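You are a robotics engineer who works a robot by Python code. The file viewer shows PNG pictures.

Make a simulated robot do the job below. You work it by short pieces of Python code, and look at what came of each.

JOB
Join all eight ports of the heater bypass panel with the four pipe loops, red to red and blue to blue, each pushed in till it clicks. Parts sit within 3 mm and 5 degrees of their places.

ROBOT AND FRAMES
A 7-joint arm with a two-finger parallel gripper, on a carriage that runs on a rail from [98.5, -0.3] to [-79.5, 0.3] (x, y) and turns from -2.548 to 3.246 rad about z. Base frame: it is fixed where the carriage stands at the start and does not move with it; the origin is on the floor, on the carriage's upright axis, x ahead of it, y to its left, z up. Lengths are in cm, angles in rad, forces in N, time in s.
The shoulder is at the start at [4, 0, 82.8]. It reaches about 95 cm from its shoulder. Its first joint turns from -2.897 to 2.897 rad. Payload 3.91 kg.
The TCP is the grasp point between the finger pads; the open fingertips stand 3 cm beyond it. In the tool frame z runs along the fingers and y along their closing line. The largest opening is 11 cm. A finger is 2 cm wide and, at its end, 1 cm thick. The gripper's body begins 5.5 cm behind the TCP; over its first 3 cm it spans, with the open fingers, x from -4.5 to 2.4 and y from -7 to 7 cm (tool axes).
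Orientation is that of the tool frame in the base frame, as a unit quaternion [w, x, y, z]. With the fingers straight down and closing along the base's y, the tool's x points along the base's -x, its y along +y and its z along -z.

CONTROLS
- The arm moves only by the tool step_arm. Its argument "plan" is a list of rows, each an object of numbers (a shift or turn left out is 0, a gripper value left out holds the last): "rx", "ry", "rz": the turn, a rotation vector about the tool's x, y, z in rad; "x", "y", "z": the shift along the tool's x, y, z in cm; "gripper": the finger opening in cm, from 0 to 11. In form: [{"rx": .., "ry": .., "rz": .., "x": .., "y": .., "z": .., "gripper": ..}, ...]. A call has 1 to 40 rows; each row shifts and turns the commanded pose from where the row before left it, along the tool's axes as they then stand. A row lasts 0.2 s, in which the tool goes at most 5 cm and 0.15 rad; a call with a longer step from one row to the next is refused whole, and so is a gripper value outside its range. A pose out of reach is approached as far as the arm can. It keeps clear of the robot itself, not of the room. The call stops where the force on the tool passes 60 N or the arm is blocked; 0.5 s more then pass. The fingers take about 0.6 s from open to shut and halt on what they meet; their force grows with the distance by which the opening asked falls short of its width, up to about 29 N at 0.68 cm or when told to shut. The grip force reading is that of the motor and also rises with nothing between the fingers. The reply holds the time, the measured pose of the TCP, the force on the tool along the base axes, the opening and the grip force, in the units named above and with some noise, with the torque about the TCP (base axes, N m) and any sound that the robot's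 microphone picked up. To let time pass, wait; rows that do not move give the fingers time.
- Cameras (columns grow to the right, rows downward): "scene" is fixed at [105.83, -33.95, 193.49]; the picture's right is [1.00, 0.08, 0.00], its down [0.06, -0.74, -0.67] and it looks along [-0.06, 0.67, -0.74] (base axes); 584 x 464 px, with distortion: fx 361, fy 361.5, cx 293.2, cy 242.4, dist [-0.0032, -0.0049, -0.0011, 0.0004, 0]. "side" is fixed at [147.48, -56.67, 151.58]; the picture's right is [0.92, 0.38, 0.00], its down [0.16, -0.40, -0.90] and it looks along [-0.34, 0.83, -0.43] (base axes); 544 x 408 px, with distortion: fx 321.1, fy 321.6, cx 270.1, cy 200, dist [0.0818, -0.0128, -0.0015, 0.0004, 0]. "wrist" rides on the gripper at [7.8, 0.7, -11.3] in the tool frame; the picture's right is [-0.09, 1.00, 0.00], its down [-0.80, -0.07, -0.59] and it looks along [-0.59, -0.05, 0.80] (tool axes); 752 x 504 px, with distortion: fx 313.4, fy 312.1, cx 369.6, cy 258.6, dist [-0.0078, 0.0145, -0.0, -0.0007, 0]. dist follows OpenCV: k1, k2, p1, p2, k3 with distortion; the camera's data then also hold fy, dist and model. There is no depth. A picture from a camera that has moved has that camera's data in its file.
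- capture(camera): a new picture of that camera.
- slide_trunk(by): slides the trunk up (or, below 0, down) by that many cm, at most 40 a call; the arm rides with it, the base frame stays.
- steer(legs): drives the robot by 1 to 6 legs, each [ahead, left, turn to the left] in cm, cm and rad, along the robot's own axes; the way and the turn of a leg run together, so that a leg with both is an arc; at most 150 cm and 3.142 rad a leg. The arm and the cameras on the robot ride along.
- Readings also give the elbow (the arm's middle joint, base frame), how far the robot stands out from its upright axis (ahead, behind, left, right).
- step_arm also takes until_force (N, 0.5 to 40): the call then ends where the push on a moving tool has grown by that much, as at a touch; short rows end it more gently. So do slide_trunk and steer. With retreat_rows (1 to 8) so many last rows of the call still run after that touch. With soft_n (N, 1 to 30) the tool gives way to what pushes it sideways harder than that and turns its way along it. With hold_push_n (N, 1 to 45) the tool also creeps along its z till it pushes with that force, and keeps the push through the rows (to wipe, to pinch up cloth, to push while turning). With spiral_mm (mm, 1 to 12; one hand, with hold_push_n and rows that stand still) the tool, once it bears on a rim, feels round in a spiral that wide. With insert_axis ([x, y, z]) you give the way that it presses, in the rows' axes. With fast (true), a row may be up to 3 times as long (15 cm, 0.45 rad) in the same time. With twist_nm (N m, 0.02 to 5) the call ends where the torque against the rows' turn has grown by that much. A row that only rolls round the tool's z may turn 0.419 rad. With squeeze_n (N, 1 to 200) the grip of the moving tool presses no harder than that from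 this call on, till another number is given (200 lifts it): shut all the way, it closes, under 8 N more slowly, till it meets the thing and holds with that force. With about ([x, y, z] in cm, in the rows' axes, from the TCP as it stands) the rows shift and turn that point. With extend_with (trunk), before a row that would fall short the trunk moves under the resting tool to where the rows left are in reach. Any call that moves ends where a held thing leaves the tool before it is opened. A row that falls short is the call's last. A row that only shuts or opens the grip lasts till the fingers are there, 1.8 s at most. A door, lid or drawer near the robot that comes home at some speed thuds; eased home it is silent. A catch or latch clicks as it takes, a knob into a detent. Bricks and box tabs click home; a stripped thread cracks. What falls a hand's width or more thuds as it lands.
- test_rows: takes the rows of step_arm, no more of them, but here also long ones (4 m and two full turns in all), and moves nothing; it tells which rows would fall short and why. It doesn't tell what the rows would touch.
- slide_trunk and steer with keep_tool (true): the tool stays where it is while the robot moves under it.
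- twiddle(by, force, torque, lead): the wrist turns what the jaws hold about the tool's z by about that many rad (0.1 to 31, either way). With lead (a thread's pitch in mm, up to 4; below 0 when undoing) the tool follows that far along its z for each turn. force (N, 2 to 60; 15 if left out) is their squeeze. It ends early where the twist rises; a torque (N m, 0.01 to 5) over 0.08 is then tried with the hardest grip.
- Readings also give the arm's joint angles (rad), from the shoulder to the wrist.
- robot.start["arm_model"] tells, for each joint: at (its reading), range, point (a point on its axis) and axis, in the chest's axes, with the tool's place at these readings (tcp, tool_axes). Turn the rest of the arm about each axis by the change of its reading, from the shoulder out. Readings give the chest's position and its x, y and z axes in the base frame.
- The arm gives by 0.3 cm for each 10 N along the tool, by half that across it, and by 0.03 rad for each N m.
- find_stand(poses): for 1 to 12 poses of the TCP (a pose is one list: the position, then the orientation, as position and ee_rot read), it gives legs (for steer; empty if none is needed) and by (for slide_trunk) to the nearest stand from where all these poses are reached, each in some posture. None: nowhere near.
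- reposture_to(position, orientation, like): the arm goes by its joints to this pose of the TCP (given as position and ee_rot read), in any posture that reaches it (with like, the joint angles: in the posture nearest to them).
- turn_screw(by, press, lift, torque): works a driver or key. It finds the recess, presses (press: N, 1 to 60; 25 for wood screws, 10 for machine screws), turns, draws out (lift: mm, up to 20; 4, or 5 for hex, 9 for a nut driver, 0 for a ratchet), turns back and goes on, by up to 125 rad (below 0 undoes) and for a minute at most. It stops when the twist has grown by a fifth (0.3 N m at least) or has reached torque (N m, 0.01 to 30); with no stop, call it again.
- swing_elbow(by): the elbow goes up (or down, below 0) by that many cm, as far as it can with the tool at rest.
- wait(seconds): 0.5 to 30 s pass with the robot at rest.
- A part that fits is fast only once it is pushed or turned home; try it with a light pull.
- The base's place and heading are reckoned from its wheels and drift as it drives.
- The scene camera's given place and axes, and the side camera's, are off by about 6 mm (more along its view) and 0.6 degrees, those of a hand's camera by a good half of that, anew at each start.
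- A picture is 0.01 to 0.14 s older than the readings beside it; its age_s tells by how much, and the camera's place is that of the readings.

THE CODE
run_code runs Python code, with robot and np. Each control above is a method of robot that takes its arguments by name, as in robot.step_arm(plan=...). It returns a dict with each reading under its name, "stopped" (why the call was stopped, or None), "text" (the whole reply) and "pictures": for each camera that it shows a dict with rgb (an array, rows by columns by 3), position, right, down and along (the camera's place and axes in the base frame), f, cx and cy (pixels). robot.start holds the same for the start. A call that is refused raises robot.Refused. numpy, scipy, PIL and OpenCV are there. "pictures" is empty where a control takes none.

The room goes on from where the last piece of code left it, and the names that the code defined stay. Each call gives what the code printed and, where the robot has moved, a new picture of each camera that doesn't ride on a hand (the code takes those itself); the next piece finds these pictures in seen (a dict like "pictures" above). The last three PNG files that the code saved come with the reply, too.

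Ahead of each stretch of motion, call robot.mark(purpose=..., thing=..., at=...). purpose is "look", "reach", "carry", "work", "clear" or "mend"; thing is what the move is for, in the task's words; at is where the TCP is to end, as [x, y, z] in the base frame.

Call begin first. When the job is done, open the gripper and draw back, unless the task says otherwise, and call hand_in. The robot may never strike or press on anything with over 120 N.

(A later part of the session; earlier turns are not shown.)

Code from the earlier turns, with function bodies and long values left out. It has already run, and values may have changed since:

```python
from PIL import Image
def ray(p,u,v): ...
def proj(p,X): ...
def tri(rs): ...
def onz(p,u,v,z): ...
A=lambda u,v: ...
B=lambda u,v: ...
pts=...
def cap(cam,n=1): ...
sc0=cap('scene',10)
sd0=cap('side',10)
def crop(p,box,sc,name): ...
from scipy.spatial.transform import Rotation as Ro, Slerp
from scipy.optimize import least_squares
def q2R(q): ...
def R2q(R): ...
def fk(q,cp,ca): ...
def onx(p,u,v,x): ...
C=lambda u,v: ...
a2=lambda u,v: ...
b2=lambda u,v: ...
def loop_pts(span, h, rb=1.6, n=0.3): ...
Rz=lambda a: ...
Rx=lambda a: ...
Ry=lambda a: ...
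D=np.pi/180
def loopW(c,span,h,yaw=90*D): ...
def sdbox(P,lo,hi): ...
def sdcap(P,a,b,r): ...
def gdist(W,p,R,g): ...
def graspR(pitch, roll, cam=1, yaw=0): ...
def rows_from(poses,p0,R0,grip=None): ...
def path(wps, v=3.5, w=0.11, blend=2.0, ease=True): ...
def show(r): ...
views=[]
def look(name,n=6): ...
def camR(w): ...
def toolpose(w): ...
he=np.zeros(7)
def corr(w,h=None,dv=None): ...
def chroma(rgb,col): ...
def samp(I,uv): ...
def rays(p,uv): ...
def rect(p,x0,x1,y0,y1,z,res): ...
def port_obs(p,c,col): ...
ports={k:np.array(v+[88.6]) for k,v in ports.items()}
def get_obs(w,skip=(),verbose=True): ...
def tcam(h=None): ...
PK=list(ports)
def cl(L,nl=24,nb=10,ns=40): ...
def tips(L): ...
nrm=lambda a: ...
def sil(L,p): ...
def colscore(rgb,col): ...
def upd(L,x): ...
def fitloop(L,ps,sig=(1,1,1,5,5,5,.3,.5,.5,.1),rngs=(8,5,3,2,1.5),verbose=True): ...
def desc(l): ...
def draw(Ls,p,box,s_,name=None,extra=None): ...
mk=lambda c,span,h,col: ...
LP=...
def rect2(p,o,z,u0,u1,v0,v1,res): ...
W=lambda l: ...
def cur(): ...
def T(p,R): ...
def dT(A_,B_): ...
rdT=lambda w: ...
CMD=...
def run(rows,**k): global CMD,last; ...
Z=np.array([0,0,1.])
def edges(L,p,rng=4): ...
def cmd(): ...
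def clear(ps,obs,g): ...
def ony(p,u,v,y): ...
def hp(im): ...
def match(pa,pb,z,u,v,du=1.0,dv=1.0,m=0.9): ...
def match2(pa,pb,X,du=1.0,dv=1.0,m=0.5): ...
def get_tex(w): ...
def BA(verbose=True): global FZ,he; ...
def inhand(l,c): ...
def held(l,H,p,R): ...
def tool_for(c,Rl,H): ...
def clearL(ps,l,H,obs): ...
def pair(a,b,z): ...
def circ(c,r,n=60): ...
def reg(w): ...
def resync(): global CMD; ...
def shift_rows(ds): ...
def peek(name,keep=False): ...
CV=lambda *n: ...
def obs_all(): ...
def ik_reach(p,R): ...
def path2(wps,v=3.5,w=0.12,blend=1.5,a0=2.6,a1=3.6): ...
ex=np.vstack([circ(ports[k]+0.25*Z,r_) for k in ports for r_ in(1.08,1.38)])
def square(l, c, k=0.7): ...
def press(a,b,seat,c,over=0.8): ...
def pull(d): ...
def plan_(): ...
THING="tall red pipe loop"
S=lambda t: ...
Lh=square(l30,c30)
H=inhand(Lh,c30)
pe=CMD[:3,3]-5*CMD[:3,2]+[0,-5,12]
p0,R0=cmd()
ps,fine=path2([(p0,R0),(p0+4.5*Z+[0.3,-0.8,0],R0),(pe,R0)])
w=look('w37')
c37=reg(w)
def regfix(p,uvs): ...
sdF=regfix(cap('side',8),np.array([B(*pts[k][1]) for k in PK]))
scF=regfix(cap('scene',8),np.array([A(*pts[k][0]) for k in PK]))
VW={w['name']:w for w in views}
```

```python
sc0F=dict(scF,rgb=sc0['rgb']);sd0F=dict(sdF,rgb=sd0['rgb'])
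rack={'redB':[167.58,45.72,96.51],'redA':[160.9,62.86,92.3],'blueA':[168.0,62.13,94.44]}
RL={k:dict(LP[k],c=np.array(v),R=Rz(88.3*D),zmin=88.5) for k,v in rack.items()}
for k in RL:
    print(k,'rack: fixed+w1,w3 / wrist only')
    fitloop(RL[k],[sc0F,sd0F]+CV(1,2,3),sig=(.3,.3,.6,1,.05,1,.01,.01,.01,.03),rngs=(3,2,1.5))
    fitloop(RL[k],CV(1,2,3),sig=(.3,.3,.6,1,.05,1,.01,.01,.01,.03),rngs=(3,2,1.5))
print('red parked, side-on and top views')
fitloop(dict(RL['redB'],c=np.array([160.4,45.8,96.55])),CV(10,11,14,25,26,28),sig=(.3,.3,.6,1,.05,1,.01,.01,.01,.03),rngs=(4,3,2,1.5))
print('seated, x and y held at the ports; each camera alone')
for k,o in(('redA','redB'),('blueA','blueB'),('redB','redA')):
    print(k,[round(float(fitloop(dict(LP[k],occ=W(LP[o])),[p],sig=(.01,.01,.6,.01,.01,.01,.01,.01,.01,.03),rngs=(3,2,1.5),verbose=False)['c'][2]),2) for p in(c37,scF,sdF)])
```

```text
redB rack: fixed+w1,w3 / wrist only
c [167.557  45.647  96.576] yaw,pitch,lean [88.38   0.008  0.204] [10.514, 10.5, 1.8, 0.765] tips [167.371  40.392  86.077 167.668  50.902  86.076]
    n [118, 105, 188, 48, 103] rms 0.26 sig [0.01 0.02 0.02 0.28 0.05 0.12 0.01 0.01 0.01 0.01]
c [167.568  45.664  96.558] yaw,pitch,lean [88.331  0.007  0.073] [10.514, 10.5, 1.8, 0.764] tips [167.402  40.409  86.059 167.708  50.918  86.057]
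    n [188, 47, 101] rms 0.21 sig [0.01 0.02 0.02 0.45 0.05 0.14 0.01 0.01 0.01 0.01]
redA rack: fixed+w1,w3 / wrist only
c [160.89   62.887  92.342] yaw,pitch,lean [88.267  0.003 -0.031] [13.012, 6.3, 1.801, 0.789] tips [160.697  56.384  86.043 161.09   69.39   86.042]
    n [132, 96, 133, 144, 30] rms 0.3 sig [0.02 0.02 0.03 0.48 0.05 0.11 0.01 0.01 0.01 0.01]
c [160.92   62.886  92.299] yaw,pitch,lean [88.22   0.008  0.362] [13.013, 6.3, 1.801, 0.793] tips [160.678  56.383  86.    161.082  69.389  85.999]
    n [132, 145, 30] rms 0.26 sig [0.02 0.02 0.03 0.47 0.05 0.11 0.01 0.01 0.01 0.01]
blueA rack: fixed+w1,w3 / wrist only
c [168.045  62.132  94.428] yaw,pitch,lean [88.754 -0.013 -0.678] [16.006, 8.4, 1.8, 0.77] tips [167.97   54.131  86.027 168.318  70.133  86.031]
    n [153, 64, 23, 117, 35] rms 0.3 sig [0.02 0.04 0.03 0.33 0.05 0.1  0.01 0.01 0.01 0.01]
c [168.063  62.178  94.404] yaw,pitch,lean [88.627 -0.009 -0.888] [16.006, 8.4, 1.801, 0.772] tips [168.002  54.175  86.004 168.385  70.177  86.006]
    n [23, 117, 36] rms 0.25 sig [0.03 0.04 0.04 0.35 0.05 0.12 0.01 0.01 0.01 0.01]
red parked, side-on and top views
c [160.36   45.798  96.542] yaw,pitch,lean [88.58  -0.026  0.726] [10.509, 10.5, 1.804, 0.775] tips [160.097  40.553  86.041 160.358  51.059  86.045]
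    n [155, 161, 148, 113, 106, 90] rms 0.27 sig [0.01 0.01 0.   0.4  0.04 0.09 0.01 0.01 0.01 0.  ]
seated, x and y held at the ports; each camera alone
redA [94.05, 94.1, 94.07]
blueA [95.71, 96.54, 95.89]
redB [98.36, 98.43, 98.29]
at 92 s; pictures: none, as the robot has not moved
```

```python
for k,vs,o in(('redA',(25,26,27,28,29,30,31,34,36),None),('blueA',(28,29,30,31,34,36),None),('blueB',(20,21,22,25,26,30,31,36),None)):
    print(k);LP[k+'_f']=fitloop(LP[k],CV(*vs),sig=(.3,.3,.6,.3,.1,.1,.01,.01,.05,.03),rngs=(4,3,2,1.5))
F={k:LP.pop(k+'_f') for k in('redA','blueA','blueB')}
# register the held view and the last view on the three lower loops
def regl(w):
    d=w['dv'].copy();d0=d.copy()
    for it in range(3):
        Es={k:edges(l,corr(w,he,d),2) for k,l in F.items()}
        def res(x):
            p=corr(w,he,x);return np.concatenate([(x-d0)/np.array([.07,.07,.07,.1,.1,.1])]+[((proj(p,sil(F[k],p)[0][ok])-E[ok])*n[ok]).sum(1)/1.0 for k,(ok,E,n) in Es.items()])
        d=least_squares(res,d,loss='soft_l1',f_scale=0.5).x
    print(w['name'],d-d0);return corr(w,he,d)
c36=regl(VW['w36']);c37=regl(VW['w37']);lb=dict(held(Lh,H,c36['tp'],c36['tR']),zmin=90.2);desc(lb)
for k,l,o in(('redA',F['redA'],lb),('redB',lb,F['redA'])):
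    print(k,[round(float(fitloop(dict(l,occ=W(o)),[p],sig=(.003,.003,.6,.01,.01,.01,.01,.01,.01,.03),rngs=(3,2,1.5),verbose=False)['c'][2]-l['c'][2]),2) for p in(c37,scF,sdF)])
```

```text
redA
c [143.757  53.457  94.02 ] yaw,pitch,lean [179.81    0.041  -0.021] [13.009, 6.3, 1.882, 0.772] tips [150.266  53.438  87.724 137.257  53.481  87.715]
    n [79, 69, 81, 40, 40, 95, 97, 93, 101] rms 0.33 sig [0.01 0.01 0.02 0.23 0.09 0.05 0.01 0.01 0.02 0.  ]
blueA
c [146.238  49.243  95.962] yaw,pitch,lean [90.168  0.025  0.226] [16.003, 8.4, 1.777, 0.777] tips [146.229  41.238  87.565 146.182  57.241  87.558]
    n [48, 46, 63, 67, 62, 68] rms 0.33 sig [0.   0.01 0.01 0.16 0.08 0.04 0.01 0.01 0.02 0.  ]
blueB
c [141.067  53.34   92.214] yaw,pitch,lean [90.092 -0.011  0.046] [7.966, 4.0, 1.244, 0.756] tips [141.071  49.358  88.213 141.058  57.323  88.215]
    n [65, 51, 51, 57, 60, 64, 65, 66] rms 0.28 sig [0.   0.04 0.03 0.29 0.1  0.06 0.01 0.01 0.05 0.  ]
w36 [-0.001  0.004  0.002 -0.    -0.034 -0.085]
w37 [ 0.012  0.003 -0.024  0.004  0.016 -0.027]
c [145.079  44.961  98.123] yaw,pitch,lean [179.922  -0.023  -0.406] [10.515, 10.3, 1.813, 0.772] tips [150.333  45.027  87.821 139.818  45.041  87.825]
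redA [0.0, 0.07, 0.06]
redB [0.16, 0.27, 0.16]
at 92 s; pictures: none, as the robot has not moved
```

```python
def zonly(l,p):return round(float(fitloop(l,[p],sig=(.003,.003,.6,.01,.01,.01,.003,.01,.003,.03),rngs=(3,2,1.5),verbose=False)['c'][2]),2)
def apexz(l,p):
    # height from the outline of the far bend alone
    out=[]
    for it in range(3):
        ok,E,n=edges(l,p,4);X,N=sil(l,p);loc=(X-l['c'])@l['R'];Nl=N@l['R']
        ok&=(loc[:,0]>l['span']/2-0.6)&(Nl[:,0]>0.45)
        if ok.sum()==0:return None
        f=least_squares(lambda z:((proj(p,sil(dict(l,c=l['c']+z[0]*Z),p)[0][ok])-E[ok])*n[ok]).sum(1),[0.]);l=dict(l,c=l['c']+f.x[0]*Z)
    return round(float(l['c'][2]),2)
for k,hv,fv in(('blueB',(12,15,16,17,13),(20,21,22,25,26,30,31,36,37)),('redA',(21,22),(30,31,36,37)),('blueA',(26,27),(30,31,36,37)),('redB',(31,32,35,36,33),(37,))):
    l=dict(LP[k],r=0.78)
    print(k,'held',dict(zip(hv,[apexz(l,p) for p in CV(*hv)])),'free',[apexz(l,p) for p in CV(*fv)],'| whole: held',[zonly(l,p) for p in CV(*hv)],'free',[zonly(l,p) for p in CV(*fv)])
ims=[]
for p in CV(17,22,26,36):
    u=proj(p,LP['blueB']['c']+[0,3,0])[0].astype(int);ims.append(draw([LP['blueB']],p,(u[0]-35,u[1]-35,u[0]+35,u[1]+35),7,extra=ex))
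Image.fromarray(np.vstack([np.hstack(ims[:2]),np.hstack(ims[2:])])).save('a.png')
```

```text
blueB held {12: 91.85, 15: 91.88, 16: 91.87, 17: 91.87, 13: 92.32} free [None, None, None, 91.95, 92.09, None, None, None, 92.01] | whole: held [91.59, 91.59, 91.6, 91.58, 92.24] free [91.95, 92.51, 92.15, 91.97, 92.05, 92.18, 92.14, 92.2, 92.61]
redA held {21: 93.8, 22: 93.83} free [93.93, 93.99, 93.96, 93.97] | whole: held [93.87, 93.88] free [94.04, 94.03, 94.02, 94.05]
blueA held {26: 96.12, 27: 96.1} free [95.98, 96.02, 96.03, 96.05] | whole: held [96.11, 96.09] free [95.89, 95.74, 95.87, 95.69]
redB held {31: 98.37, 32: 98.34, 35: 98.31, 36: 98.29, 33: 98.71} free [98.29] | whole: held [98.34, 98.22, 98.38, 98.28, 98.92] free [98.36]
at 92 s; pictures: a.png
```

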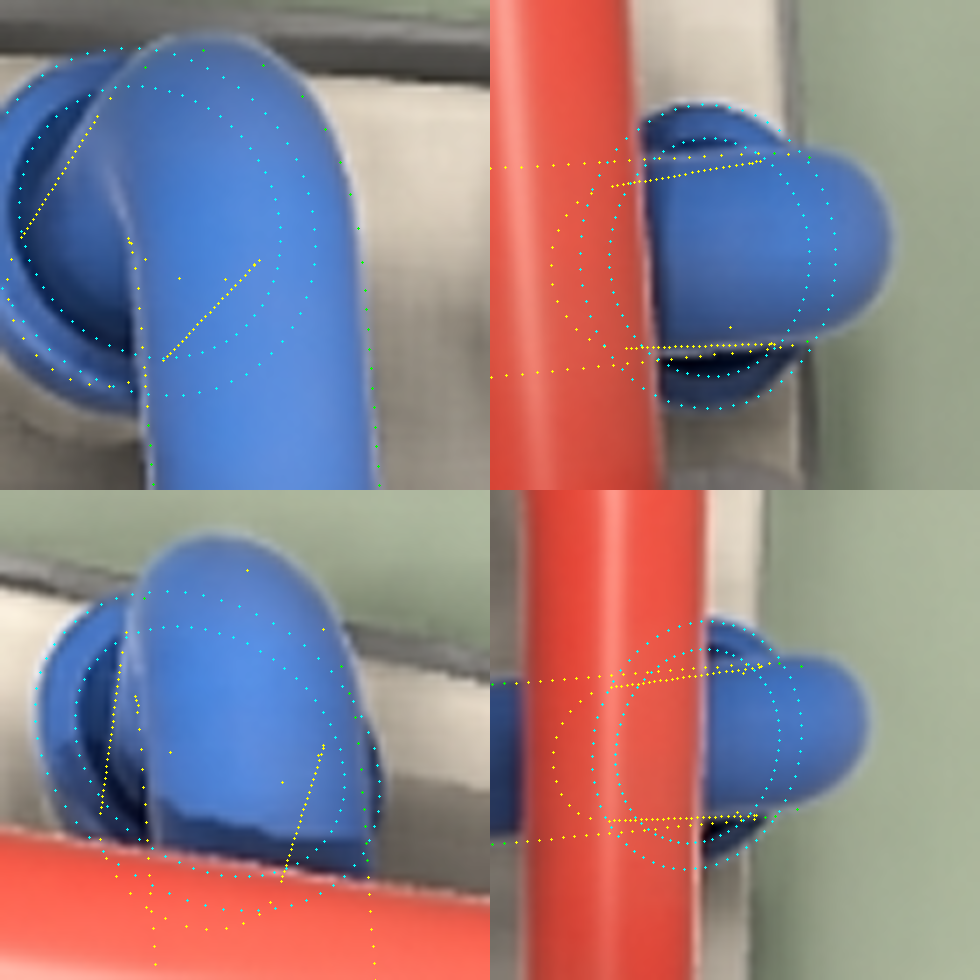

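```python
from scipy.optimize import brentq
l=dict(LP['blueB'],r=0.79)
def apex(p,l):
    P=cl(l,30,80,60)[0];V=P-p['position'];i=np.argmax(V[:,1]/-V[:,2]);v=nrm(V[i]);n=nrm(np.cross([1,0,0],v));n*=np.sign(n[1])
    ts=np.arange(0.4,1.5,0.005);uv=proj(p,P[i]+ts[:,None]*n)
    pr=samp(p['rgb'][...,2].astype(float)-p['rgb'][...,1],uv);bg=np.median(pr[-40:]);k=np.nonzero(pr>bg+0.3*(pr[:30].mean()-bg))[0].max()
    d=rays(p,uv[k])[0]
    f=lambda dz:np.linalg.norm(np.cross(V+dz*Z,d),axis=1).min()-l['r']
    return round(l['c'][2]+brentq(f,-1.5,1.2),2),round(np.arctan2(v[1],-v[2])/D)
for i in(12,15,17,13,20,21,22,25,26,30,31,36,37):print(i,apex(CV(i)[0],l))
```

```text
12 (np.float64(92.08), 21)
15 (np.float64(92.08), 21)
17 (np.float64(92.1), 21)
13 (np.float64(92.52), 21)
20 (np.float64(92.08), 27)
21 (np.float64(91.94), 32)
22 (np.float64(91.98), 32)
25 (np.float64(92.09), 25)
26 (np.float64(92.15), 29)
30 (np.float64(92.06), 32)
31 (np.float64(92.03), 36)
36 (np.float64(92.03), 36)
37 (np.float64(92.14), 30)
at 92 s; pictures: none, as the robot has not moved
```

Request:
hand_in()

```text
Handed in.
```

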